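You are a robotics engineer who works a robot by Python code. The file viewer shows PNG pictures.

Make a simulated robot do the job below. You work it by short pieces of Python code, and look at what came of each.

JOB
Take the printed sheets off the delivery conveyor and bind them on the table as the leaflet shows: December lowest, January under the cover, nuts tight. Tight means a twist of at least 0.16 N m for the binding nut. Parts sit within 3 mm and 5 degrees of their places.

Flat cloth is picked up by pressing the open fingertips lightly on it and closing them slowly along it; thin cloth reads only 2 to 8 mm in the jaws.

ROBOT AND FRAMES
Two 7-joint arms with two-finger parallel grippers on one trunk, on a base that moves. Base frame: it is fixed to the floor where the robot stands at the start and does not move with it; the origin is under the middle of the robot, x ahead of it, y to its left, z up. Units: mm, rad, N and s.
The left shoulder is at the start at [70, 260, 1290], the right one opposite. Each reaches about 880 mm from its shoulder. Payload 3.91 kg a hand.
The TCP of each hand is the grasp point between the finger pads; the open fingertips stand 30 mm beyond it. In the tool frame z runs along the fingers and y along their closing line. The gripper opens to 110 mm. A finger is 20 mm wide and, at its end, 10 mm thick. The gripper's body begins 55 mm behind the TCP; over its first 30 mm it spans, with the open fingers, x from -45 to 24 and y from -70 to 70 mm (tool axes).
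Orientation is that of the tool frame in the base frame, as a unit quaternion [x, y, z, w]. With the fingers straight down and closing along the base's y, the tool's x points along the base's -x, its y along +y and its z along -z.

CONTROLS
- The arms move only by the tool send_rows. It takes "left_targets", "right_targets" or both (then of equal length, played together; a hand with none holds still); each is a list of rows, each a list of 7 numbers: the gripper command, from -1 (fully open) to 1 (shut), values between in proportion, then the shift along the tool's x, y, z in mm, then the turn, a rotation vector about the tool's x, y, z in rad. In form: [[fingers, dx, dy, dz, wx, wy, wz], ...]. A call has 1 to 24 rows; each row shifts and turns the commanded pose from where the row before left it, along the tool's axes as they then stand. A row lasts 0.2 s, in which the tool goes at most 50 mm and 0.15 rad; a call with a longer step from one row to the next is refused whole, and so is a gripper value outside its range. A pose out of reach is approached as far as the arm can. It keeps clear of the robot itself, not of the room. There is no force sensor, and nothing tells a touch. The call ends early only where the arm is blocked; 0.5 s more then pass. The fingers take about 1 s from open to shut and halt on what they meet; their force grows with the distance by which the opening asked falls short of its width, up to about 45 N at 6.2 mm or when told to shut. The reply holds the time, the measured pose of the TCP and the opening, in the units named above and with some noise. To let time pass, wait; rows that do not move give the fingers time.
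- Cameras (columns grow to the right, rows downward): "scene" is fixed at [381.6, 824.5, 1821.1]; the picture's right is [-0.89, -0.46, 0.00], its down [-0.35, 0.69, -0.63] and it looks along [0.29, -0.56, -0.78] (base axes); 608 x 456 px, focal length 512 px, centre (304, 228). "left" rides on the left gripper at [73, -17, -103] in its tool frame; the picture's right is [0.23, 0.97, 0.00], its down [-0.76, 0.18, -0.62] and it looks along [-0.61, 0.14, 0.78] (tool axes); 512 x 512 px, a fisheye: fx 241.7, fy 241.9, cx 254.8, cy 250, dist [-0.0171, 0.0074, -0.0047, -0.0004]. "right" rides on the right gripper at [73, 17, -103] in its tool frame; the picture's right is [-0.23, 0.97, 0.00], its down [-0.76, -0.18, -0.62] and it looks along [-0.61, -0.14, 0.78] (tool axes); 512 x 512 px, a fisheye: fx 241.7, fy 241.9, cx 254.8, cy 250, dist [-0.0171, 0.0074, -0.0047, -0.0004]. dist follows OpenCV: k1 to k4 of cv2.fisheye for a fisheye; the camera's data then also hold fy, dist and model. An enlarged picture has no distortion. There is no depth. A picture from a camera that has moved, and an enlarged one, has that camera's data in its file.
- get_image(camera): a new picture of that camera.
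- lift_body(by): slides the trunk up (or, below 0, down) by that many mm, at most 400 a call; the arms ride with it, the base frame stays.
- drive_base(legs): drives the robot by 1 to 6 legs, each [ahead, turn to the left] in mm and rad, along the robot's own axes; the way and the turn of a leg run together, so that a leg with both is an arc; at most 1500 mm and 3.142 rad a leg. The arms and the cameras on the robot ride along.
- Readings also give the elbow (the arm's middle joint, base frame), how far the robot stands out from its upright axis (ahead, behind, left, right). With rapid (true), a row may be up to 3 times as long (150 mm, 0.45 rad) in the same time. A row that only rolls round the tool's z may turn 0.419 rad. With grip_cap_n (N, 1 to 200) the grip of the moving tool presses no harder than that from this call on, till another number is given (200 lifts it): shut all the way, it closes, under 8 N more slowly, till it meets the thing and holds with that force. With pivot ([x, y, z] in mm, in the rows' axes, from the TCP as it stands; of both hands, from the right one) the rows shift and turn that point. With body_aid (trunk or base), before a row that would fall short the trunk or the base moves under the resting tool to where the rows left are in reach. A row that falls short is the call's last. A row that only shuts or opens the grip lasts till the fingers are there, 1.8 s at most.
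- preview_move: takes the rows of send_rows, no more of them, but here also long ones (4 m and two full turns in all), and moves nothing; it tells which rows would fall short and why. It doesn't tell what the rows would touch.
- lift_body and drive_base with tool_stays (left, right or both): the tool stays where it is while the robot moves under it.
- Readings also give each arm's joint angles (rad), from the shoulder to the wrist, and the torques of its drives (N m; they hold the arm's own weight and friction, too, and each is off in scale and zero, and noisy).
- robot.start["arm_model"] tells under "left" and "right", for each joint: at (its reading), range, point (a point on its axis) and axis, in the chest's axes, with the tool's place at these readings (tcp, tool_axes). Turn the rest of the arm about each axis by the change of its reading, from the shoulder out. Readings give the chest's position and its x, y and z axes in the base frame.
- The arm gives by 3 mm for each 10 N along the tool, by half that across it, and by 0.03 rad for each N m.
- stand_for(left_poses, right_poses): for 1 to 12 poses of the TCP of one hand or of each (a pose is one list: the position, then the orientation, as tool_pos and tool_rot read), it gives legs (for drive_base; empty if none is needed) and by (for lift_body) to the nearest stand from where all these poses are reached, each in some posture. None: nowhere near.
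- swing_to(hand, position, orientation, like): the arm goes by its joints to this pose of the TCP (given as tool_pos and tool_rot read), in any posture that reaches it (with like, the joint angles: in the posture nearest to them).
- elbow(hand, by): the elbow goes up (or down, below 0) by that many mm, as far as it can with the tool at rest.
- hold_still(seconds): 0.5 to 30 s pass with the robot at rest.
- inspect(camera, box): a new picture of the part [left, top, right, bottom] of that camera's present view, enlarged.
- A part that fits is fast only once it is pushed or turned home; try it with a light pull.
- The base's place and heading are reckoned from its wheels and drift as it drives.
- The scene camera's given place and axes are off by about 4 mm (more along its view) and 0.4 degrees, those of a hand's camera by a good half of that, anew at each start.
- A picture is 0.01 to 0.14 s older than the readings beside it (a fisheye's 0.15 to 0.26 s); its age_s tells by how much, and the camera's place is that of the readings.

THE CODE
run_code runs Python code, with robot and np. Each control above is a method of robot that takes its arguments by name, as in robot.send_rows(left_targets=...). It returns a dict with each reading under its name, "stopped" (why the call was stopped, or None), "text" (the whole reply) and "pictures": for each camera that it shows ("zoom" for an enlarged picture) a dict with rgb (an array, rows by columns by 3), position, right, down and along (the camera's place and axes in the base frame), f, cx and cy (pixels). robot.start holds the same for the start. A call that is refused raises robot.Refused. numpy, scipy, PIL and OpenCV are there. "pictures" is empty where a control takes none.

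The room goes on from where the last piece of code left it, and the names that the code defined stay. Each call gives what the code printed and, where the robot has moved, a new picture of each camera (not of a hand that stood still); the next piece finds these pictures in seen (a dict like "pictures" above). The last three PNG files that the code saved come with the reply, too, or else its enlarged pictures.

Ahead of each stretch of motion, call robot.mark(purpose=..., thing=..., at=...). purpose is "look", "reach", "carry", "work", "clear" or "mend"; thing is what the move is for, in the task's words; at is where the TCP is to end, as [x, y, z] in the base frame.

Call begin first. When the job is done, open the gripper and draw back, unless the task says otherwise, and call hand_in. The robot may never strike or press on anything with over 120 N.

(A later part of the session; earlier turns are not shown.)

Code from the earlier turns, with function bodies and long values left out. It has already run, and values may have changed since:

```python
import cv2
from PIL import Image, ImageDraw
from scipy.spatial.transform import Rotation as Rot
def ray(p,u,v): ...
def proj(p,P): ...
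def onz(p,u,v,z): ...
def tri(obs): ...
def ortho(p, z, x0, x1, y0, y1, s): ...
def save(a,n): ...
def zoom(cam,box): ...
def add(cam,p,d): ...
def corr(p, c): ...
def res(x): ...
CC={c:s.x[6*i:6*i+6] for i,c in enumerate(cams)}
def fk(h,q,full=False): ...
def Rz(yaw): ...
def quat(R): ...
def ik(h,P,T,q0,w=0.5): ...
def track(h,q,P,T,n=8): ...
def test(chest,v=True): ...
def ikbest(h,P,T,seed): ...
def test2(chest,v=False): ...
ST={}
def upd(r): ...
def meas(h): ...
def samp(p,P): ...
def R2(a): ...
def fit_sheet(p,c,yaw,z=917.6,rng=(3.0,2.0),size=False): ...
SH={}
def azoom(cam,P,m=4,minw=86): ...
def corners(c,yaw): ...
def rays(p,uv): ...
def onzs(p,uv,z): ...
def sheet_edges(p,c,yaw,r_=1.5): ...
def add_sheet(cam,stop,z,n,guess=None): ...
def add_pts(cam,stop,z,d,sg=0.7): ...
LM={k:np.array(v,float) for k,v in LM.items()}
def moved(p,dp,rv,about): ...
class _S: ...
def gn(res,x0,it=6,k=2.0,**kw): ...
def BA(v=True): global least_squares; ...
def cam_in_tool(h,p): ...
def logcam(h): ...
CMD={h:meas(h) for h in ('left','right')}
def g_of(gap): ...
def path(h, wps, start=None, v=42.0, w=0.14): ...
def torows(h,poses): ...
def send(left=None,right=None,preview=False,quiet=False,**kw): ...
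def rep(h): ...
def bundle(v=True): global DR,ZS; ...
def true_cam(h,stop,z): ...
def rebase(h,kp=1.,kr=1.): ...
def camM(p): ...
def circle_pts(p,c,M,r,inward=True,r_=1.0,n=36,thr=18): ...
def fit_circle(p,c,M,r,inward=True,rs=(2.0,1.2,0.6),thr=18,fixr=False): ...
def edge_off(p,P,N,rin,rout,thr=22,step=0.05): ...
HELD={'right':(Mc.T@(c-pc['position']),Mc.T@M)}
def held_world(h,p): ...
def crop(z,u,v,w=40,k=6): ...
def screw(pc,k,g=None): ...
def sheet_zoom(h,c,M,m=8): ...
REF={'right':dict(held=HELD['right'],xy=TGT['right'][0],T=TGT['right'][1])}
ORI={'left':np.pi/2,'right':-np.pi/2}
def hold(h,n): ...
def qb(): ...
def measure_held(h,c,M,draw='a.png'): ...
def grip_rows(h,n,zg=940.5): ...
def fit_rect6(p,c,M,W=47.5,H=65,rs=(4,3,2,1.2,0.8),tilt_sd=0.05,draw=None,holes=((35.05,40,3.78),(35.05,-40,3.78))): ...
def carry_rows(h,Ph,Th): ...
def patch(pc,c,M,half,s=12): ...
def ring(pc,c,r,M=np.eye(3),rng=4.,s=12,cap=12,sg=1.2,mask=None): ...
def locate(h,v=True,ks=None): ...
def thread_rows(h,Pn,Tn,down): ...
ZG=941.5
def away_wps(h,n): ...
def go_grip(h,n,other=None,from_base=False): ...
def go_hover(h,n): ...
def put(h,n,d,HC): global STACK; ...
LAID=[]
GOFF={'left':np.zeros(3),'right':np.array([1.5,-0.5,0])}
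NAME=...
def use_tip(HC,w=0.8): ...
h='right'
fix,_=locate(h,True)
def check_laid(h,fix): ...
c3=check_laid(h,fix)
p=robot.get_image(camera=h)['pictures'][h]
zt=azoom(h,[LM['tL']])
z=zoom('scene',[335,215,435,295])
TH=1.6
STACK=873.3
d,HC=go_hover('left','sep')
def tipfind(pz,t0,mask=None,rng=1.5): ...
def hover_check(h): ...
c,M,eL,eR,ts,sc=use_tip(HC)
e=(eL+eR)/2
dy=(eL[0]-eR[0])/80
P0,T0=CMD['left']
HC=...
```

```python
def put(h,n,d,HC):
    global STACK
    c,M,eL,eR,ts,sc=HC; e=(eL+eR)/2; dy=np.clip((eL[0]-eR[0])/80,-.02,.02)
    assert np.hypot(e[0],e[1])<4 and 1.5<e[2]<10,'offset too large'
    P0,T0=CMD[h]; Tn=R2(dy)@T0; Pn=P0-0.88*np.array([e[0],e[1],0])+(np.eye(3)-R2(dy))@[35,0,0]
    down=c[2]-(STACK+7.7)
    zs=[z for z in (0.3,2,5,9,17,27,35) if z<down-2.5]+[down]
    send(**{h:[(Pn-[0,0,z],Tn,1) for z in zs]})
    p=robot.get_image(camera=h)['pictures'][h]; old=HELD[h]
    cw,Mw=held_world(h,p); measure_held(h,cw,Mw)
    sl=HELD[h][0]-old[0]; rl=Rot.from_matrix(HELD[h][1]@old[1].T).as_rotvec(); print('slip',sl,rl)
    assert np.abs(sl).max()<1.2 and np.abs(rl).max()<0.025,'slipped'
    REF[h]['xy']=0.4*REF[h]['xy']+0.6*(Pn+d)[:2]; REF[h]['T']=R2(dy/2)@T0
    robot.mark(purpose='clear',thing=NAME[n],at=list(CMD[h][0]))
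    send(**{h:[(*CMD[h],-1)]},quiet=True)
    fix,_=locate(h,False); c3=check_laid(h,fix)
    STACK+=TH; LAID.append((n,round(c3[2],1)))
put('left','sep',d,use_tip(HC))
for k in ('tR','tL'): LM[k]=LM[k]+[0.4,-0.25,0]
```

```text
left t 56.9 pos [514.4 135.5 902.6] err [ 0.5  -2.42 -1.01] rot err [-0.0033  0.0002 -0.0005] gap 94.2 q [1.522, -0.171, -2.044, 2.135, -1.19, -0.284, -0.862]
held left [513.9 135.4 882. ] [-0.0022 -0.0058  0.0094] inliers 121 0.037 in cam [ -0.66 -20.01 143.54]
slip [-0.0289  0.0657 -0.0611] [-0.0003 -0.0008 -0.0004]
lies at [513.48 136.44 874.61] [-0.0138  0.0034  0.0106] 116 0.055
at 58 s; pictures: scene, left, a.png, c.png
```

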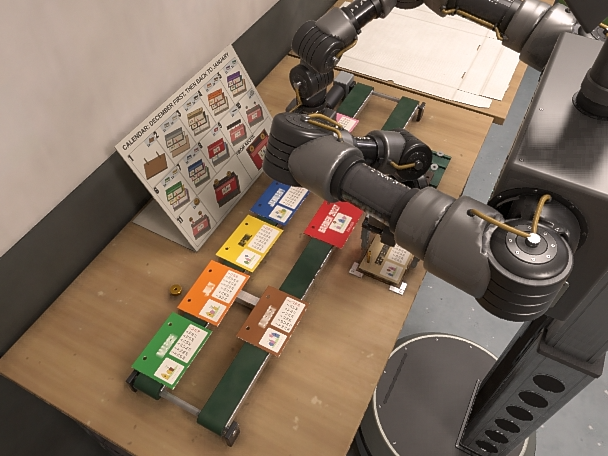

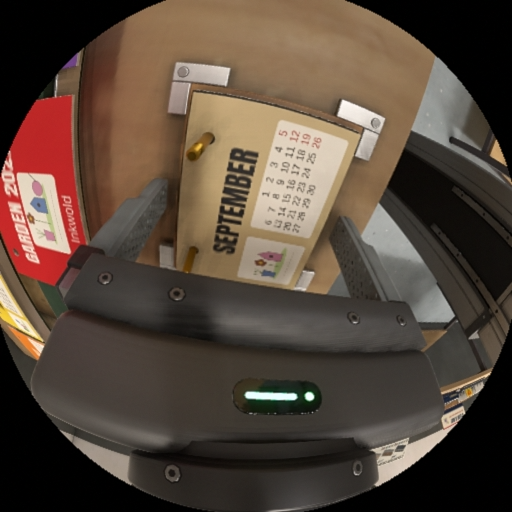

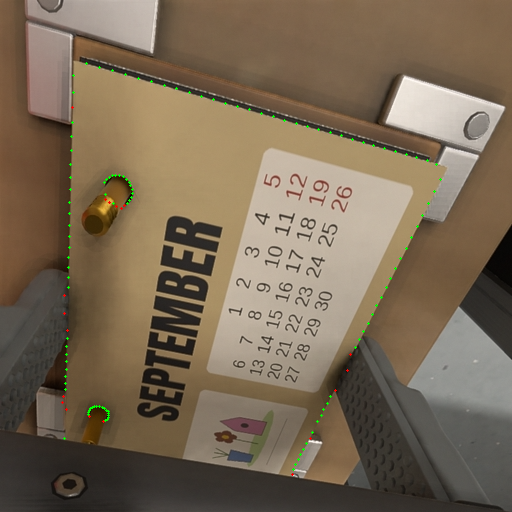

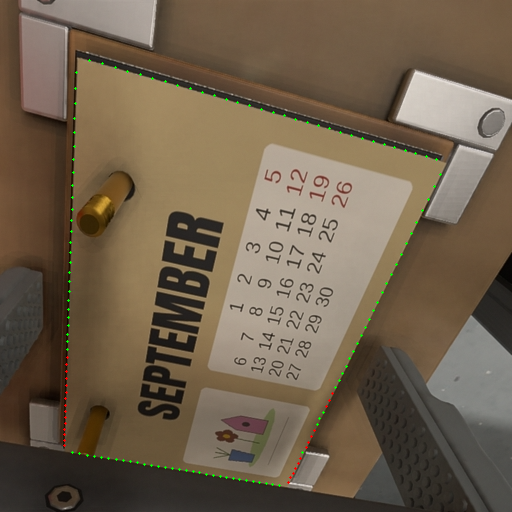

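```python
def go_grip(h,n,other=None,from_base=False):
    c,yaw=SH[n]; Pg=np.array([c[0],c[1],ZG])+GOFF[h]; T=Rz(ORI[h]+yaw)
    w=(away_wps(h,n)[:-1] if from_base else [])+[(Pg+[0,0,30],T,-1,30),(Pg+[0,0,10],T,-1,22),(Pg,None,None,12)][(0 if from_base else 1):]
    D={h:path(h,w)}
    if other:
        o='left' if h=='right' else 'right'
        D[o]=path(o,other if isinstance(other,list) else away_wps(o,other))
        k=len(D[o])-len(D[h])
        if k>0 and not from_base: D[h]=hold(h,k)+D[h]
    robot.mark(purpose='reach',thing=NAME[n],at=list(Pg))
    send(**D,quiet=True); send(**{h:[(Pg,T,1)]},grip_cap_n=22)
    assert 92.5<ST[h+'_finger_gap']<96,'no sheet'
    c2,M2,k=measure_held(h,c,R2(yaw)); assert k>70
def go_hover(h,n):
    p=robot.get_image(camera=h)['pictures'][h]; Mc=camM(corr(p,CC[h])); R_=REF[h]
    d=R_['T']@CMD[h][1].T@Mc@(HELD[h][0]-R_['held'][0]); print('in-hand shift',d.round(2))
    assert abs(d).max()<6
    Ph=np.r_[R_['xy'],{'left':940.8,'right':939.5}[h]]-d
    robot.mark(purpose='carry',thing=NAME[n],at=[Ph[0],Ph[1],STACK+28])
    send(**{h:carry_rows(h,Ph,R_['T'])},quiet=True); upd(robot.hold_still(seconds=0.5)); rep(h)
    return d,hover_check(h)
def align(h,HC):
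    c,M,eL,eR,ts,sc=use_tip(HC) if HC[5]>4 else HC; e=(eL+eR)/2; dy=(eL[0]-eR[0])/80
    if np.hypot(e[0],e[1])>2.2:
        P0,T0=CMD[h]
        send(**{h:[(P0-0.88*np.array([e[0],e[1],0])+(np.eye(3)-R2(dy))@[35,0,0],R2(dy)@T0,1)]},quiet=True); upd(robot.hold_still(seconds=0.5)); HC=hover_check(h)
    return use_tip(HC) if HC[5]>4 else HC
go_grip('left','aug',from_base=True)
d,HC=go_hover('left','aug')
```

```text
left t 61.7 pos [653.5 422.4 942. ] err [ 2.78 -0.68  0.5 ] rot err [-0.0029  0.0056 -0.0002] gap 93.8 q [1.681, 0.761, -2.093, 2.107, -1.14, -0.148, -1.834]
held left [652.7 422.  918. ] [-0.0015 -0.001   0.0104] inliers 134 0.059 in cam [ -0.79 -21.19 146.43]
in-hand shift [-0.07  0.6  -2.17]
left t 64.9 pos [510.8 136.4 942.7] err [-2.13 -0.44 -0.27] rot err [-0.0018  0.0016 -0.0016] gap 93.8 q [1.625, -0.175, -1.969, 2.222, -1.204, -0.199, -0.777]
held left [511.2 137.  919.7] [-0.0008 -0.0004  0.0098] inliers 137 0.033 in cam [ -0.93 -21.05 146.36]
slip [-0.14  0.15 -0.07] [-0.0013  0.0011  0.001 ]
sFR [0.58 0.67 0.  ] 12.1; sNR [0.42 0.67 0.  ] 12.4; camera fix [-0.4695 -0.6142 -0.2424 -0.0003  0.0002  0.    ]
tip seen [0.4  0.05 0.  ] 8.73
hole-post L [-2.68  0.48  6.74] R [-2.55  0.49  6.82] tilt [-0.0011 -0.0002]
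at 65 s; pictures: scene, left, a.png, b.png
```

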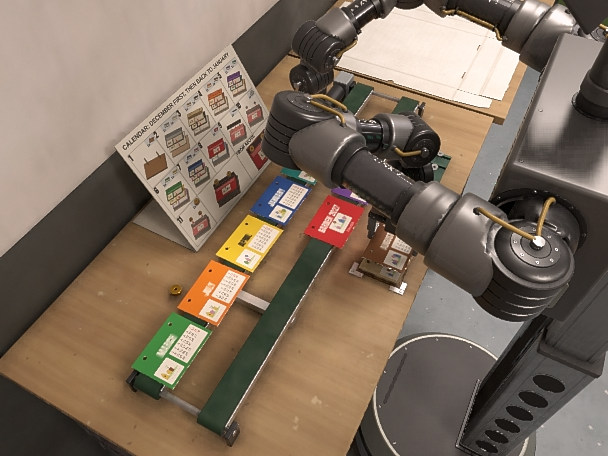

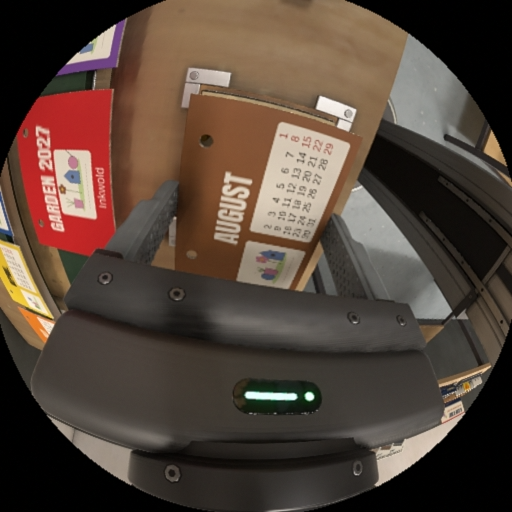

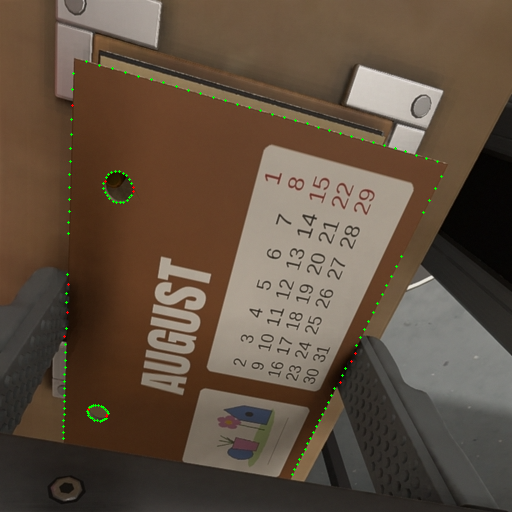

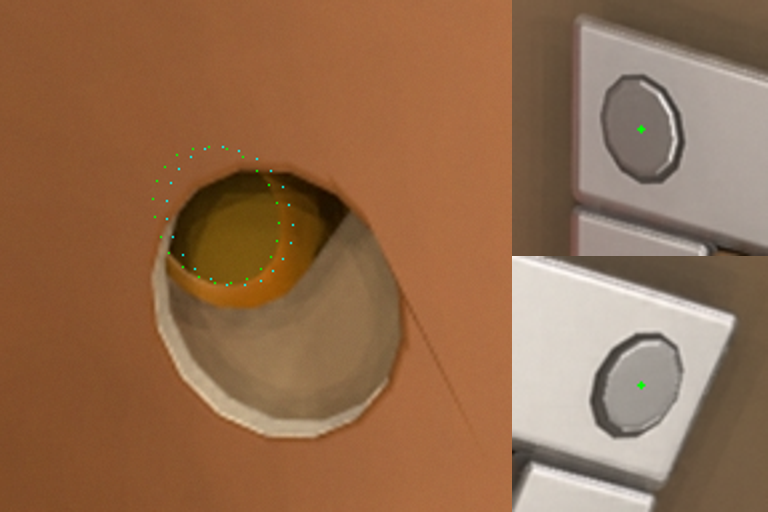

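```python
def put(h,n,d,HC):
    global STACK
    c,M,eL,eR,ts,sc=HC; e=(eL+eR)/2; dy=np.clip((eL[0]-eR[0])/80,-.02,.02)
    assert np.hypot(e[0],e[1])<2.5 and 1.5<e[2]<10,'offset too large'
    P0,T0=CMD[h]; Tn=R2(dy)@T0; Pn=P0-0.88*np.array([e[0],e[1],0])+(np.eye(3)-R2(dy))@[35,0,0]
    down=c[2]-(STACK+8.2+d[2]); gap=e[2]-1.6
    zs=[z for z in (max(gap-2,0.2),gap+.5,gap+3,gap+7,gap+15,gap+25,gap+33) if z<down-2.5]+[down]
    send(**{h:[(Pn-[0,0,z],Tn,1) for z in zs]})
    p=robot.get_image(camera=h)['pictures'][h]; old=HELD[h]
    cw,Mw=held_world(h,p); measure_held(h,cw,Mw)
    sl=HELD[h][0]-old[0]; rl=Rot.from_matrix(HELD[h][1]@old[1].T).as_rotvec(); print('slip',sl,rl)
    assert np.abs(sl).max()<1.2 and np.abs(rl).max()<0.025,'slipped'
    REF[h]['xy']=0.5*REF[h]['xy']+0.5*(Pn+d)[:2]; REF[h]['T']=R2(dy/2)@T0
    robot.mark(purpose='clear',thing=NAME[n],at=list(CMD[h][0]))
    send(**{h:[(*CMD[h],-1)]},quiet=True)
    fix,_=locate(h,False); c3=check_laid(h,fix)
    STACK+=TH; LAID.append((n,round(c3[2],1)))
def align(h,HC):
    c,M,eL,eR,ts,sc=use_tip(HC) if HC[5]>4 else HC; e=(eL+eR)/2; dy=(eL[0]-eR[0])/80
    if np.hypot(e[0],e[1])>2.0:
        assert np.hypot(e[0],e[1])<6
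        P0,T0=CMD[h]; dz=max(e[2]-1.6-2.5,0)
        send(**{h:[(P0-0.88*np.array([e[0],e[1],0])-[0,0,dz]+(np.eye(3)-R2(dy))@[35,0,0],R2(dy)@T0,1)]},quiet=True); upd(robot.hold_still(seconds=0.5)); HC=hover_check(h)
    return use_tip(HC) if HC[5]>4 else HC
put('left','aug',d,align('left',HC)); print(LAID)
```

```text
held left [514.7 135.4 917.5] [-0.0026 -0.0009  0.0091] inliers 132 0.04 in cam [ -0.92 -21.04 146.33]
slip [ 0.01  0.01 -0.03] [ 0.0012 -0.0014 -0.0005]
sFR [ 0.42 -0.83  0.  ] 12.2; sNR [-0.08 -0.83  0.  ] 12.2; camera fix [-0.2298  0.7578 -0.7212  0.0003  0.0001  0.    ]
tip seen [0.45 0.05 0.  ] 12.22
hole-post L [1.06 0.29 4.06] R [1.15 0.29 4.24] tilt [-0.0022 -0.0008]
left t 67.8 pos [515.5 135.6 902.9] err [ 0.64 -0.73 -1.5 ] rot err [-0.0018  0.0016  0.0011] gap 93.9 q [1.532, -0.171, -2.04, 2.138, -1.187, -0.274, -0.859]
held left [514.3 135.3 885.1] [ 0.0021 -0.0844  0.0092] inliers 86 0.065 in cam [ -0.75 -18.77 143.36]
slip [ 0.1692  2.264  -2.9698] [ 0.0149 -0.0621 -0.0486]
Traceback (most recent call last):
  File "code55", line 26, in <module>
    put('left','aug',d,align('left',HC)); print(LAID)
    ~~~^^^^^^^^^^^^^^^^^^^^^^^^^^^^^^^^^
  File "code55", line 13, in put
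    assert np.abs(sl).max()<1.2 and np.abs(rl).max()<0.025,'slipped'
           ^^^^^^^^^^^^^^^^^^^^^^^^^^^^^^^^^^^^^^^^^^^^^^^
AssertionError: slipped
at 68 s; pictures: scene, left, b.png, a.png
```

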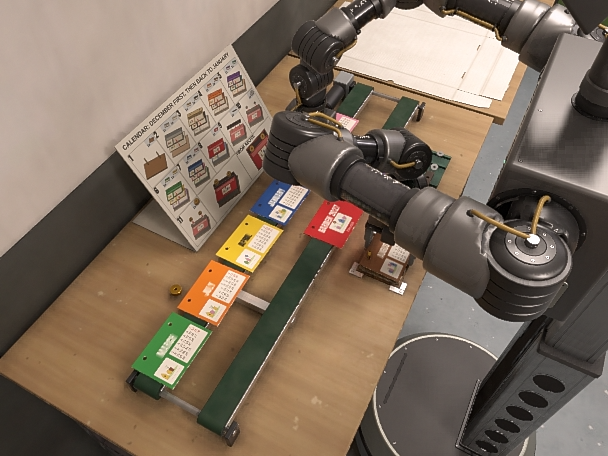

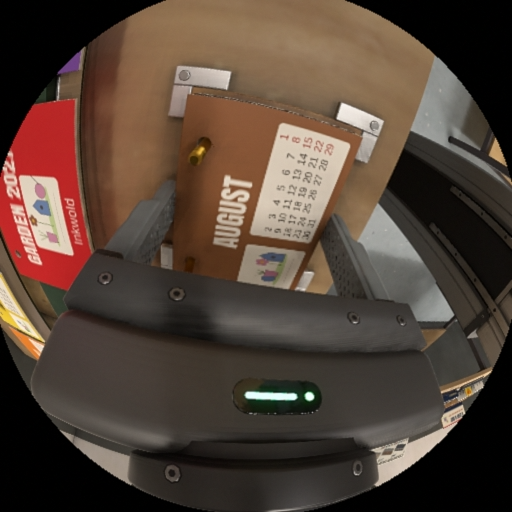

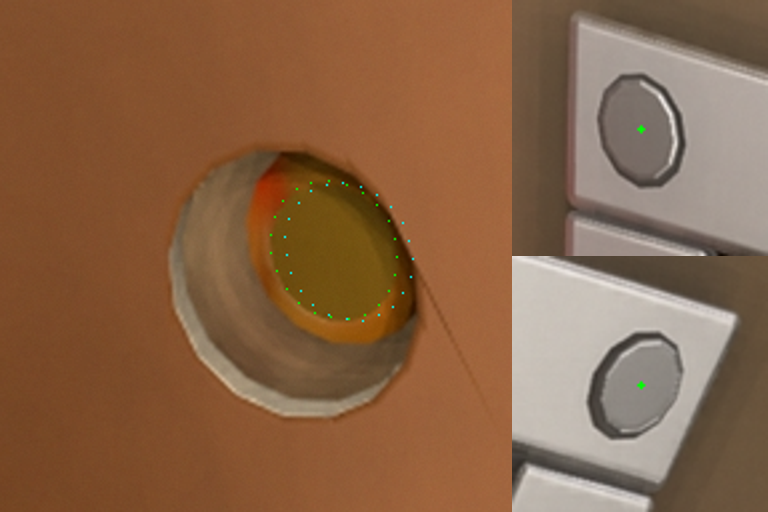

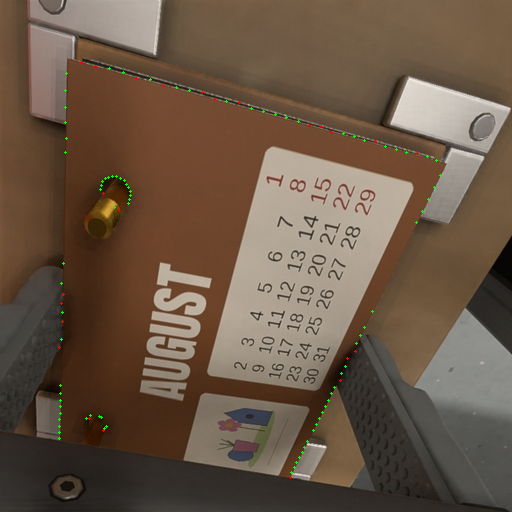

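```python
h='left'
old_held=(np.array([-0.92,-21.04,146.33]),REF[h]['held'][1])
robot.mark(purpose='clear',thing=NAME['aug'],at=list(CMD[h][0]))
send(left=[(*CMD[h],-1)])
fix,_=locate(h,True); c3=check_laid(h,fix); STACK+=TH; LAID.append(('aug',round(c3[2],1)))
p=robot.get_image(camera=h)['pictures'][h]; pt=fix(p); Mc=camM(pt)
c=pt['position']+Mc@old_held[0]; M=Mc@old_held[1]; print('where the held sheet would be',c,Rot.from_matrix(M).as_rotvec())
zt=azoom(h,[LM['tR']]); t,sc=tipfind(fix(zt),LM['tR']); print('tip',t-LM['tR'],sc)
print('hole-post',c+M@[35.05,-40,0]-t)
REF[h]['xy']=0.5*REF[h]['xy']+0.5*(CMD[h][0]+d)[:2]; print(REF[h]['xy'])
```

```text
left t 68.5 pos [515.3 135.6 902.9] err [ 0.44 -0.73 -1.5 ] rot err [-0.0018  0.0016  0.0011] gap 109.8 q [1.532, -0.173, -2.04, 2.138, -1.187, -0.276, -0.859]
sFR [ 0.75 -0.33  0.  ] 11.1; sNR [ 0.08 -0.33  0.  ] 10.9; camera fix [-0.4875  0.3031 -0.7936  0.0001  0.0001  0.    ]
lies at [514.64 135.38 877.33] [-0.0395 -0.0018  0.0084] 74 0.082
where the held sheet would be [513.7467 135.6777 880.6254] [-0.0027 -0.0076  0.0123]
tip [0.25 0.15 0.  ] 30.12977168167763
hole-post [  0.3344  -0.2379 -31.7   ]
[513.8247 137.1807]
at 69 s; pictures: scene, left, c.png
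```

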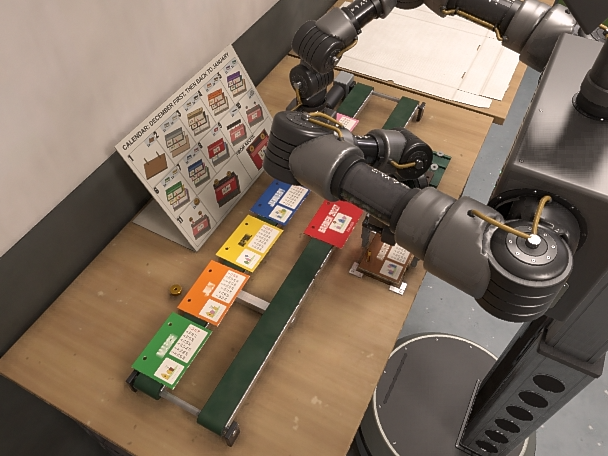

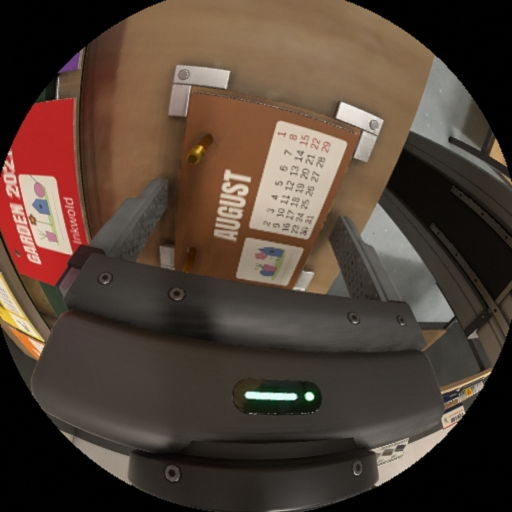

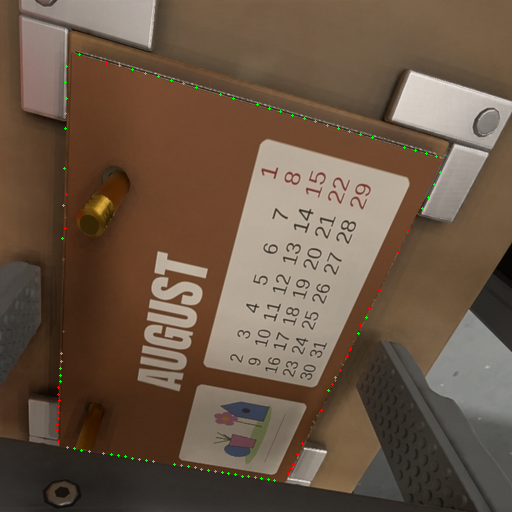

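```python
def fit_rect6(p,c,M,W=47.5,H=65,rs=(4,3,2,1.2,0.8),tilt_sd=0.05,draw=None,holes=((35.05,40,3.78),(35.05,-40,3.78)),skip=None):
    c=np.array(c,float); M=M.copy(); M0=M.copy(); o0=np.array(p['position'])
    loc=[];nn=[]
    for t in np.linspace(-(H-3),H-3,41): loc+=[[W,t,0],[-W,t,0]]; nn+=[[1,0,0],[-1,0,0]]
    for t in np.linspace(-(W-3),W-3,31): loc+=[[t,H,0],[t,-H,0]]; nn+=[[0,1,0],[0,-1,0]]
    ne=len(loc)
    for hx,hy,hr in holes:
        for a in np.linspace(0,2*np.pi,24,endpoint=False):
            loc.append([hx+hr*np.cos(a),hy+hr*np.sin(a),0]); nn.append([-np.cos(a),-np.sin(a),0])
    loc=np.array(loc,float); nn=np.array(nn,float); tg=np.c_[-nn[:,1],nn[:,0],nn[:,2]]
    for r_ in rs:
        P=c+loc@M.T; N=nn@M.T; o=edge_off(p,P,N,r_,r_+.5,thr=16); ok=~np.isnan(o)
        if r_>2.5: ok[ne:]=False
        if skip: ok&=~skip(loc)
        D=(P+N*o[:,None])[ok]-o0
        def f(x):
            Mx=M@Rot.from_rotvec(x[3:]).as_matrix(); cx=c+x[:3]
            n=np.cross(cx+loc[ok]@Mx.T-o0,tg[ok]@Mx.T); n/=np.linalg.norm(n,axis=1)[:,None]
            return np.r_[(D*n).sum(1)/0.1,Rot.from_matrix(M0.T@Mx).as_rotvec()[:2]/(tilt_sd if r_<=2.5 else 0.0015),x[:3]/5]
        s=gn(f,np.zeros(6),it=4,k=max(1.0,r_))
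        c=c+s.x[:3]; M=M@Rot.from_rotvec(s.x[3:]).as_matrix()
    if draw:
        im=Image.fromarray(p['rgb']); dr=ImageDraw.Draw(im)
        for (u,v),e in zip(proj(p,D+o0),s.fun): dr.ellipse([u-1,v-1,u+1,v+1],fill='lime' if abs(e)<2 else 'red')
        im.save(draw)
    return c,M,int((abs(s.fun[:-5])<2).sum()),float(np.median(abs(s.fun))*.1)
SKIP={'left':lambda l:l[:,1]>53,'right':None}
def measure_held(h,c,M,draw='a.png'):
    z=sheet_zoom(h,c,M); pc=corr(z,CC[h])
    c2,M2,k,e=fit_rect6(pc,c,M,draw=draw,skip=SKIP[h]); Mc=camM(pc)
    HELD[h]=(Mc.T@(c2-pc['position']),Mc.T@M2)
    print('held',h,c2.round(1),Rot.from_matrix(M2).as_rotvec(),'inliers',k,round(e,3),'in cam',HELD[h][0].round(2))
    return c2,M2,k
def check_laid(h,fix,dz=None):
    g=np.array([513.5,136.0,STACK+(TH if dz is None else dz)]); z=sheet_zoom(h,g,R2(.008))
    c3,M3,k,e=fit_rect6(fix(z),g,R2(.008),draw='c.png',holes=(),tilt_sd=0.01,skip=SKIP[h]); print('lies at',c3.round(2),Rot.from_matrix(M3).as_rotvec(),k,round(e,3)); return c3
check_laid('left',fix,0)
def put(h,n,d,HC):
    global STACK
    c,M,eL,eR,ts,sc=HC; e=(eL+eR)/2; dy=np.clip((eL[0]-eR[0])/80,-.02,.02)
    assert np.hypot(e[0],e[1])<2.5 and 1.5<e[2]<10,'offset too large'
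    P0,T0=CMD[h]; Tn=R2(dy)@T0; Pn=P0-0.8*np.array([e[0],e[1],0])+(np.eye(3)-R2(dy))@[35,0,0]
    down=c[2]-(STACK+8.2+d[2]); gap=e[2]-1.6
    zs=[z for z in (max(gap-2.5,0.2),max(gap-1,.5),gap+.7,gap+2.7,gap+5.5,gap+9.5,gap+15,gap+21,gap+27,gap+32) if z<down-2]+[down]
    send(**{h:[(Pn-[0,0,z],Tn,1) for z in zs]})
    p=robot.get_image(camera=h)['pictures'][h]; old=HELD[h]
    cw,Mw=held_world(h,p); measure_held(h,cw,Mw)
    sl=HELD[h][0]-old[0]; rl=Rot.from_matrix(HELD[h][1]@old[1].T).as_rotvec(); print('slip',sl,rl)
    REF[h]['xy']=0.5*REF[h]['xy']+0.5*(Pn+d)[:2]; REF[h]['T']=R2(dy/2)@T0
    assert np.abs(sl).max()<1.2 and np.abs(rl).max()<0.025,'slipped'
    let_go(h,n)
def let_go(h,n):
    global STACK
    robot.mark(purpose='clear',thing=NAME[n],at=list(CMD[h][0]))
    send(**{h:[(*CMD[h],-1)]},quiet=True)
    fix,_=locate(h,False); c3=check_laid(h,fix)
    STACK+=TH; LAID.append((n,round(float(c3[2]),1)))
LM['tR']=LM['tR']+[.25,0.05,0]; LM['tL']=LM['tL']+[.25,0.05,0]
ZG=940.7
go_grip('left','jul',from_base=True)
d,HC=go_hover('left','jul')
```

```text
lies at [513.2  135.49 879.36] [ 0.0168 -0.0934  0.0032] 58 0.16
left t 73.0 pos [793.8 421.6 940.6] err [ 2.98 -2.52 -0.1 ] rot err [-0.0042 -0.0015  0.0009] gap 93.8 q [1.689, 0.56, -2.129, 1.525, -1.077, 0.122, -2.133]
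held left [793.5 423.5 919.8] [ 0.0007 -0.0025  0.0347] inliers 147 0.029 in cam [ -0.94 -19.95 145.76]
in-hand shift [-0.04  1.18 -0.87]
left t 76.5 pos [513.3 131.8 942.3] err [-0.56 -4.2   0.63] rot err [-0.0004  0.0002  0.0012] gap 93.8 q [1.606, -0.173, -1.97, 2.196, -1.213, -0.202, -0.798]
held left [513.8 133.4 921. ] [0.0022 0.0011 0.011 ] inliers 137 0.063 in cam [ -0.98 -19.96 145.72]
slip [-0.04 -0.02 -0.04] [ 0.0015 -0.0017 -0.0007]
sFR [ 0.83 -0.25  0.  ] 11.9; sNR [ 0.25 -0.33  0.  ] 12.2; camera fix [-0.5752  0.2608 -0.8535  0.0001  0.0002 -0.0006]
tip seen [0.2 0.  0. ] 16.54
hole-post L [-0.46 -2.19  7.52] R [-0.28 -2.19  7.34] tilt [0.0023 0.0013]
at 76 s; pictures: scene, left, c.png, a.png, b.png
```

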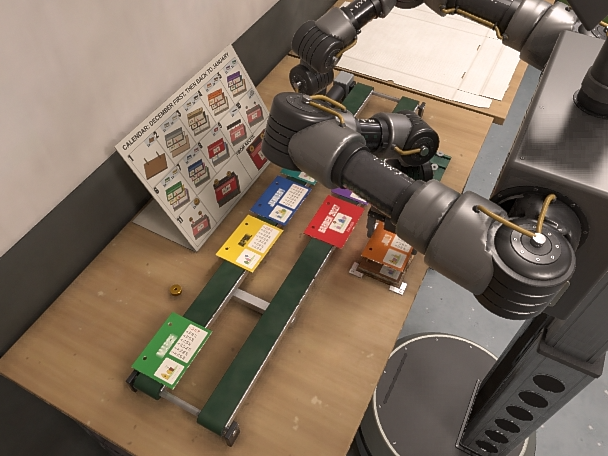

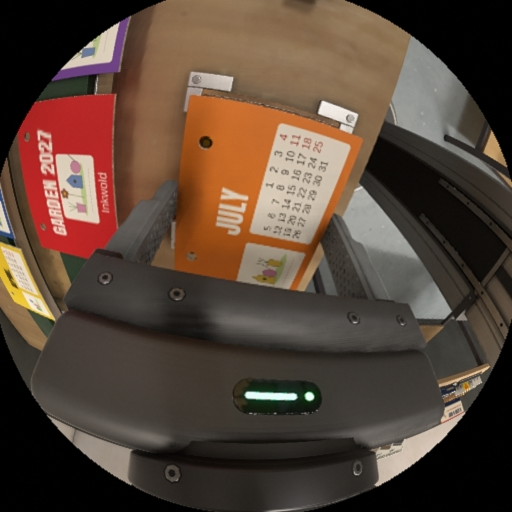

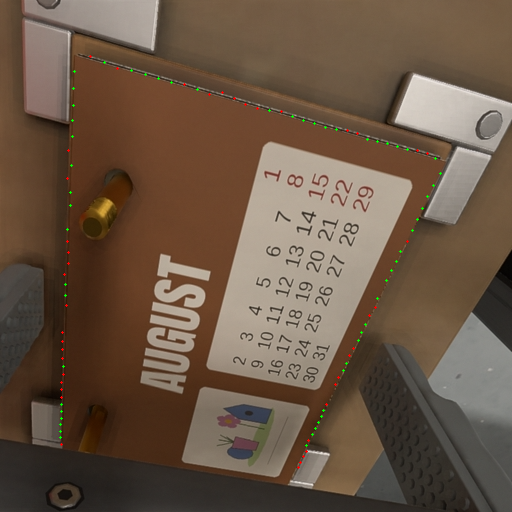

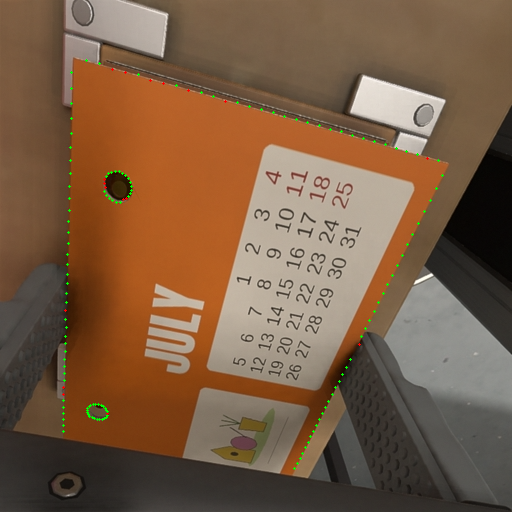

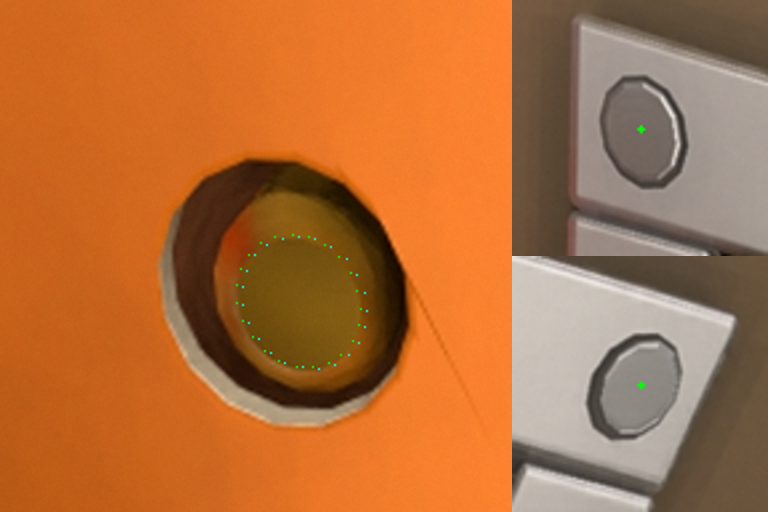

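```python
z=zoom('scene',[340,235,420,295]); save(z['rgb'],'b.png')
```

```text
at 76 s; pictures: b.png
```

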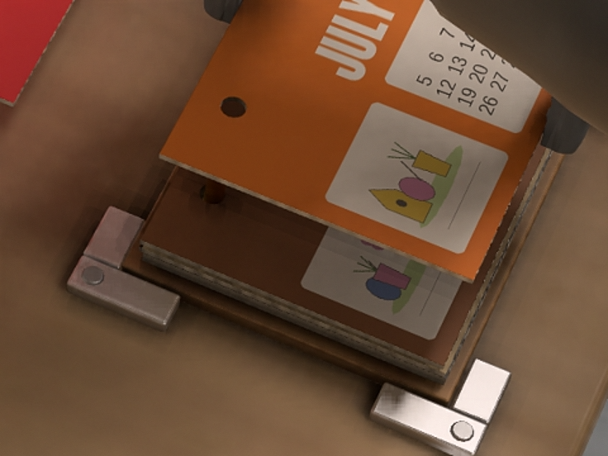

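```python
put('left','jul',d,align('left',HC)); print(LAID)
```

```text
held left [514.3 136.  915.9] [ 0.0012 -0.0001  0.0117] inliers 135 0.06 in cam [ -0.96 -19.99 145.73]
slip [ 0.02 -0.03  0.01] [-0.0002 -0.0001 -0.0001]
sFR [ 0.67 -1.17  0.  ] 11.7; sNR [ 0.42 -1.33  0.  ] 12.6; camera fix [-0.5246  1.1361 -0.3619  0.0005  0.0002 -0.0013]
tip seen [ 0.1  -0.05  0.  ] 12.23
hole-post L [0.22 1.36 2.92] R [0.4  1.37 2.79] tilt [0.0017 0.0001]
left t 79.9 pos [515.3 134.7 906.2] err [ 1.16 -2.26 -0.41] rot err [ 0.0024 -0.0026 -0.0042] gap 93.8 q [1.522, -0.168, -2.037, 2.131, -1.196, -0.276, -0.876]
held left [515.2 135.6 889.9] [ 0.0401 -0.0878  0.0048] inliers 130 0.038 in cam [ -0.89 -17.31 142.52]
slip [ 0.0733  2.687  -3.2113] [-0.0185 -0.0721 -0.0606]
Traceback (most recent call last):
  File "code59", line 2, in <module>
    put('left','jul',d,align('left',HC)); print(LAID)
    ~~~^^^^^^^^^^^^^^^^^^^^^^^^^^^^^^^^^
  File "code57", line 51, in put
    assert np.abs(sl).max()<1.2 and np.abs(rl).max()<0.025,'slipped'
           ^^^^^^^^^^^^^^^^^^^^^^^^^^^^^^^^^^^^^^^^^^^^^^^
AssertionError: slipped
at 80 s; pictures: scene, left, b.png, a.png
```

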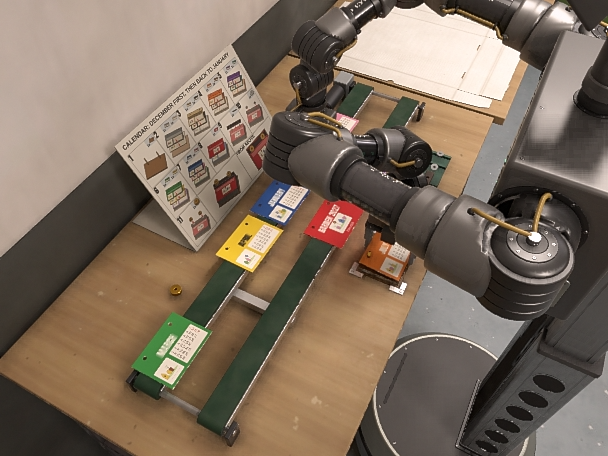

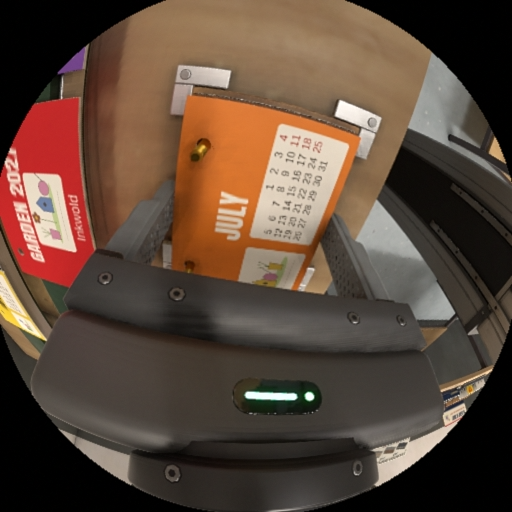

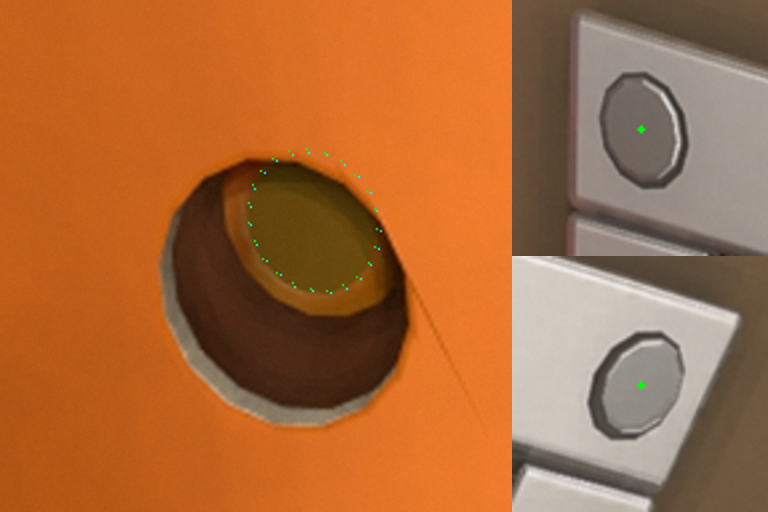

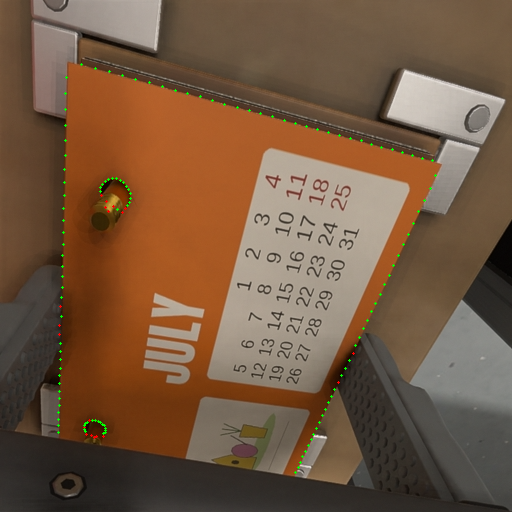

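```python
let_go('left','jul')
fix,_=locate('left',True); p=robot.get_image(camera='left')['pictures']['left']; pt=fix(p); Mc=camM(pt)
c=pt['position']+Mc@np.array([-0.96,-19.99,145.73]); print('would be',c,'err',c-CMD['left'][0]-d)
zt=azoom('left',[LM['tR']]); t,sc=tipfind(fix(zt),LM['tR']); print('tip',t-LM['tR'],sc, LM['tR'])
z=zoom('scene',[340,235,420,295]); save(z['rgb'],'b.png')
```

```text
lies at [513.5  136.29 879.11] [-0.     -0.0231  0.0089] 107 0.026
sFR [ 1.17 -0.75  0.  ] 10.9; sNR [ 0.25 -0.83  0.  ] 11.1; camera fix [-0.8047  0.7235 -1.1148  0.0003  0.0002 -0.0006]
would be [514.8671 136.1258 884.4772] err [  0.7597  -2.0154 -21.2639]
tip [0.2  0.75 0.  ] 28.065882836632067 [548.95  96.25 912.7 ]
at 81 s; pictures: scene, left, c.png, b.png
```

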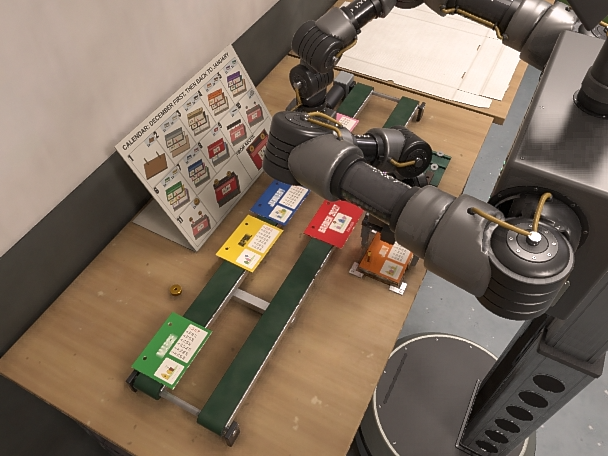

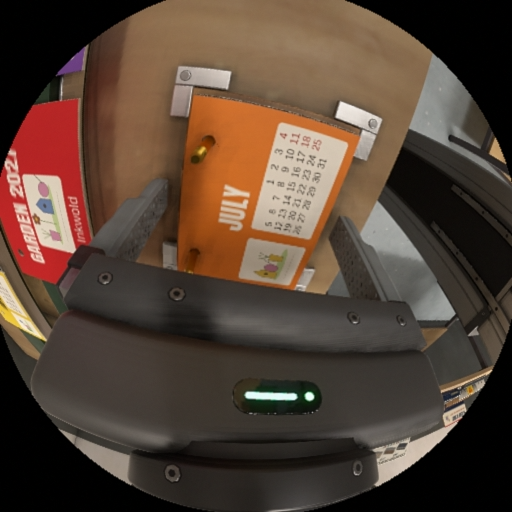

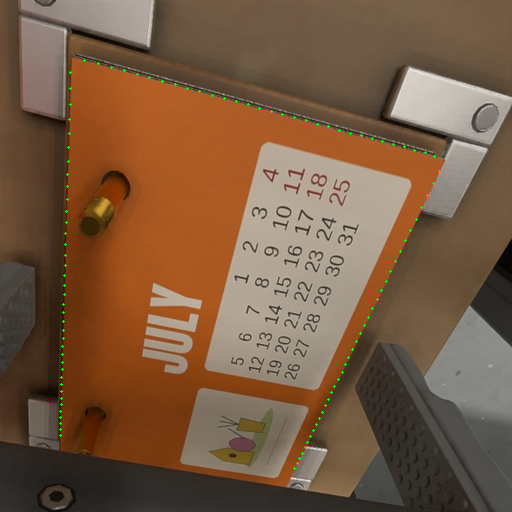

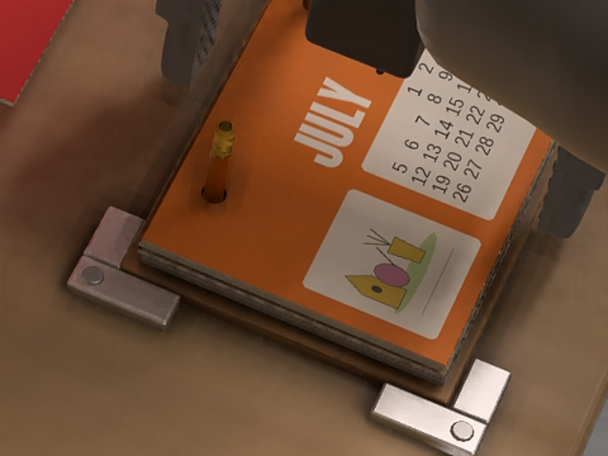

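```python
LM['tR']=LM['tR']+[.15,0.6,0]; LM['tL']=LM['tL']+[.15,0.6,0]; STACK=878.4
def carry_rows(h,Ph,Th):
    P0=CMD[h][0]; d=Ph-P0; d[2]=0; L_=np.linalg.norm(d); u=d/L_
    pp=path(h,[(P0+[0,0,20],None,1,17),(P0+u*25+[0,0,40],None,1,32),(Ph-u*30+[0,0,40],Th,1),(Ph-u*8+[0,0,34],None,1,22)])
    return pp+[(Ph+[0,0,z],Th,1) for z in (25,17,11,6.5,3.5,1.5,0)]
def post_centre():
    dv=LM['tL']-LM['tR']; return (LM['tL']+LM['tR'])/2-R2(np.arctan2(-dv[0],dv[1]))@[35.05,0,0]
# sheet centre minus ordered pose, as measured so far
ERR={'left':[np.array([-.5,-1.6,-21.8])],'right':[np.array([-2.3,-0.3,-20.])]}
def go_hover(h,n):
    p=robot.get_image(camera=h)['pictures'][h]; Mc=camM(corr(p,CC[h])); R_=REF[h]
    d=R_['T']@CMD[h][1].T@Mc@(HELD[h][0]-R_['held'][0]); print('in-hand shift',d.round(2))
    assert abs(d).max()<6
    Ph=post_centre()+[0,0,1.6+3.5]-np.mean(ERR[h],0)-d
    robot.mark(purpose='carry',thing=NAME[n],at=[Ph[0],Ph[1],STACK+28])
    send(**{h:carry_rows(h,Ph,R_['T'])},quiet=True); upd(robot.hold_still(seconds=0.5)); rep(h)
    HC=hover_check(h); print('ERR',(HC[0]-CMD[h][0]-d).round(2),'mean so far',np.mean(ERR[h],0).round(2))
    return d,HC
go_grip('right','jun',other='apr')
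d,HC=go_hover('right','jun')
```

```text
right t 84.5 pos [794.9  -7.6 939.3] err [-0.7 -2.3 -1.4] rot err [-0.0014  0.0014  0.0007] gap 93.9 q [1.662, 0.187, -2.093, 1.421, -1.084, 0.162, -1.918]
held right [794.4  -5.3 919.6] [ 0.0001 -0.0014  0.0162] inliers 182 0.029 in cam [ -0.67 -18.84 138.02]
in-hand shift [-0.07  2.14  2.11]
right t 88.7 pos [513.6 134.3 934.9] err [-2.5  -0.42 -0.79] rot err [-0.0028  0.0028 -0.0018] gap 93.9 q [1.6, -0.216, -1.953, 2.135, -1.223, -0.176, -0.845]
held right [514.5 136.  914.4] [-0.0003 -0.0001  0.0069] inliers 171 0.035 in cam [ -0.55 -18.87 137.87]
slip [ 0.12 -0.02 -0.15] [-0.0004 -0.0015 -0.0013]
sFL [ 0.42 -1.08  0.  ] 7.8; sNL [ 0.33 -1.08  0.  ] 13.4; camera fix [-0.3529  1.0146 -0.114   0.0004  0.0002 -0.    ]
tip seen [-0.4   0.05  0.  ] 18.05
hole-post L [0.48 0.46 1.61] R [0.38 0.46 1.6 ] tilt [0.0001 0.    ]
ERR [ -1.87   0.2  -23.49] mean so far [ -2.3  -0.3 -20. ]
at 89 s; pictures: scene, right, left, a.png, b.png
```

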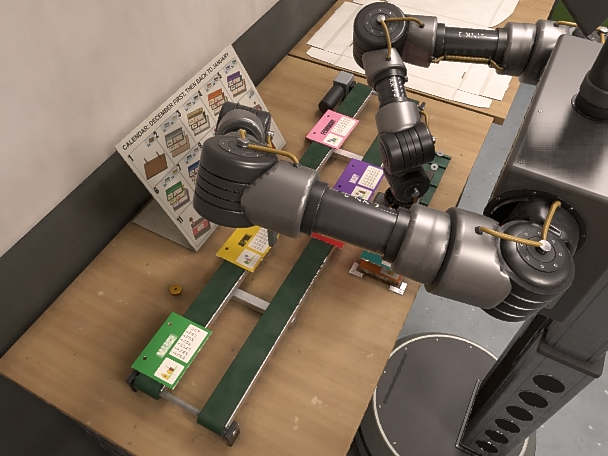

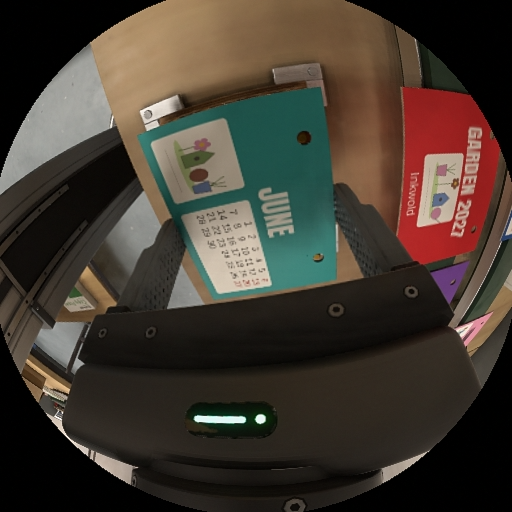

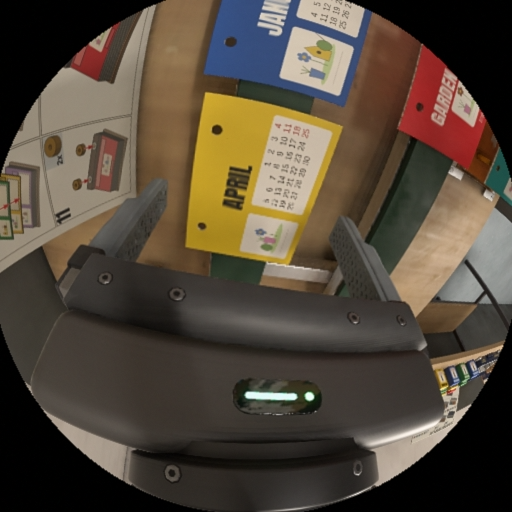

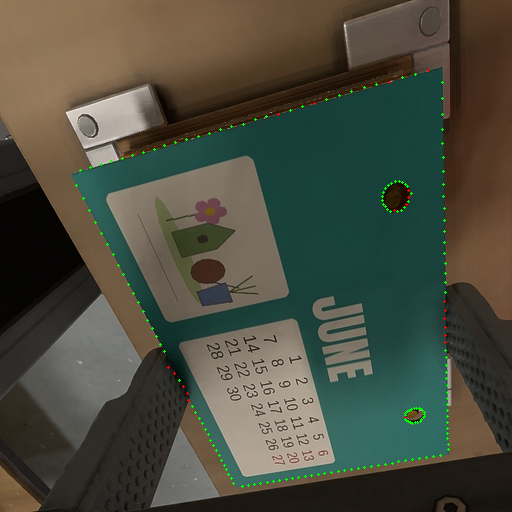

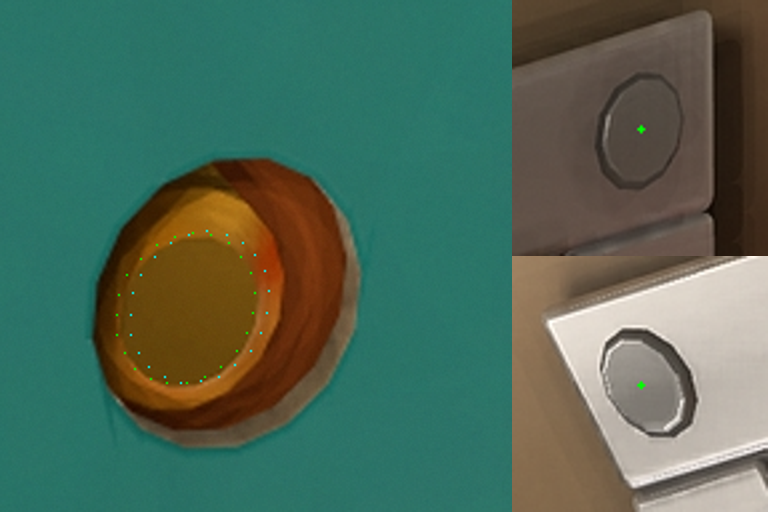

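```python
def slipcheck(h):
    p=robot.get_image(camera=h)['pictures'][h]; old=HELD[h]
    cw,Mw=held_world(h,p); measure_held(h,cw,Mw)
    sl=HELD[h][0]-old[0]; rl=Rot.from_matrix(HELD[h][1]@old[1].T).as_rotvec(); print('slip',sl.round(2),rl.round(3))
    return np.abs(sl).max()>0.8 or np.abs(rl).max()>0.02
def put(h,n,d,HC):
    c,M,eL,eR,ts,sc=HC
    ERR[h].append(c-CMD[h][0]-d)
    if sc>4:
        k='tR' if h=='left' else 'tL'; o='tL' if h=='left' else 'tR'
        LM[k]=LM[k]+0.9*ts; LM[o]=LM[o]+[0.4*ts[0],0.9*ts[1],0]
    eL=c+M@[35.05,40,0]-LM['tL']; eR=c+M@[35.05,-40,0]-LM['tR']
    e=(eL+eR)/2; dy=np.clip((eL[0]-eR[0])/80,-.02,.02); print('to correct',e.round(2),round(dy,4))
    assert np.hypot(e[0],e[1])<2.5 and 1.<e[2]<10,'offset too large'
    P0,T0=CMD[h]; Tn=R2(dy)@T0; Pn=P0-0.85*np.array([e[0],e[1],0])+(np.eye(3)-R2(dy))@[35,0,0]
    REF[h]['T']=R2(dy/2)@T0
    down=c[2]-(STACK+8.2+d[2]); gap=e[2]-1.6
    z1=[z for z in (gap-3.5,gap-2,gap-.7) if z>0.3] or [0.]
    if z1[0]>0.8: z1=[0.3]+z1
    zs=z1+[z for z in (gap+.7,gap+2.2,gap+4.5,gap+8,gap+13,gap+19,gap+25,gap+30) if z<down-2]+[down]
    send(**{h:[(Pn-[0,0,z],Tn,1) for z in zs]})
    assert not slipcheck(h),'slipped'
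    let_go(h,n)
ERR['right']=[np.array([-2.3,-0.3,-22.])]
put('right','jun',d,HC); print(LAID)
```

```text
to correct [0.69 0.41 1.6 ] 0.0038
right t 91.0 pos [515.  132.6 911.4] err [-0.51 -1.64  1.31] rot err [0.0014 0.0014 0.0001] gap 93.7 q [1.543, -0.215, -2.002, 2.094, -1.21, -0.229, -0.894]
held right [513.2 135.2 895.1] [ 0.0023 -0.0494  0.0151] inliers 121 0.083 in cam [ -0.19 -17.04 135.45]
slip [ 0.36  1.82 -2.43] [0.012 0.039 0.031]
Traceback (most recent call last):
  File "code62", line 26, in <module>
    put('right','jun',d,HC); print(LAID)
    ~~~^^^^^^^^^^^^^^^^^^^^
  File "code62", line 23, in put
    assert not slipcheck(h),'slipped'
           ^^^^^^^^^^^^^^^^
AssertionError: slipped
at 91 s; pictures: scene, right, a.png
```

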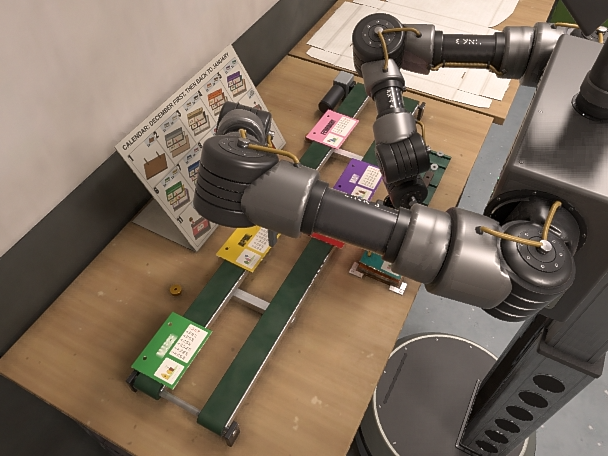

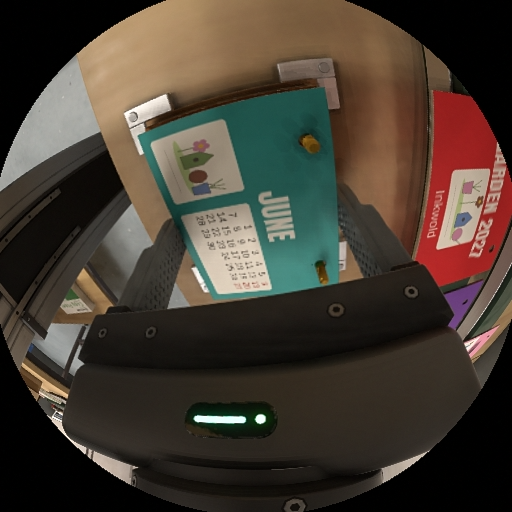

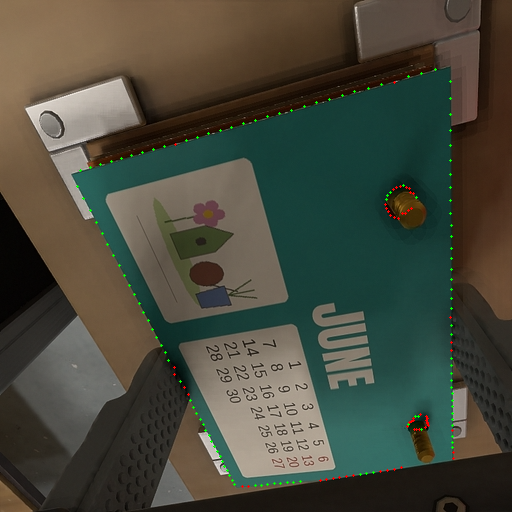

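```python
def after(h,held,d):
    fix,_=locate(h,False); p=robot.get_image(camera=h)['pictures'][h]; pt=fix(p); Mc=camM(pt)
    c=pt['position']+Mc@held[0]; M=Mc@held[1]; k='tR' if h=='left' else 'tL'
    zt=azoom(h,[LM[k]]); t,sc=tipfind(fix(zt),LM[k]); print('tip moved',(t-LM[k]).round(2),round(sc,1))
    print('err',(c-CMD[h][0]-d).round(2),'hole-post L',(c+M@[35.05,40,0]-LM['tL']).round(2),'R',(c+M@[35.05,-40,0]-LM['tR']).round(2))
    if sc>8:
        o='tL' if h=='left' else 'tR'; ts=t-LM[k]; LM[k]=LM[k]+0.8*ts; LM[o]=LM[o]+[0.4*ts[0],0.8*ts[1],0]
let_go('right','jun'); after('right',(np.array([-0.55,-18.87,137.87]),REF['right']['held'][1]),d); print(LAID,ERR)
```

```text
lies at [513.41 135.99 880.16] [ 0.0013 -0.0015  0.0058] 130 0.035
tip moved [ 0.1 -0.1  0. ] 31.5
err [ -1.05  -0.41 -22.6 ] hole-post L [  0.76  -0.42 -23.39] R [  1.08  -0.41 -23.22]
[('oct', np.float64(872.4426177779676)), ('sep', np.float64(874.6)), ('aug', np.float64(877.3)), ('jul', 879.1), ('jun', 880.2)] {'left': [array([ -0.5,  -1.6, -21.8])], 'right': [array([ -2.3,  -0.3, -22. ]), array([ -1.8699,   0.2028, -23.4949])]}
at 92 s; pictures: scene, right, c.png
```

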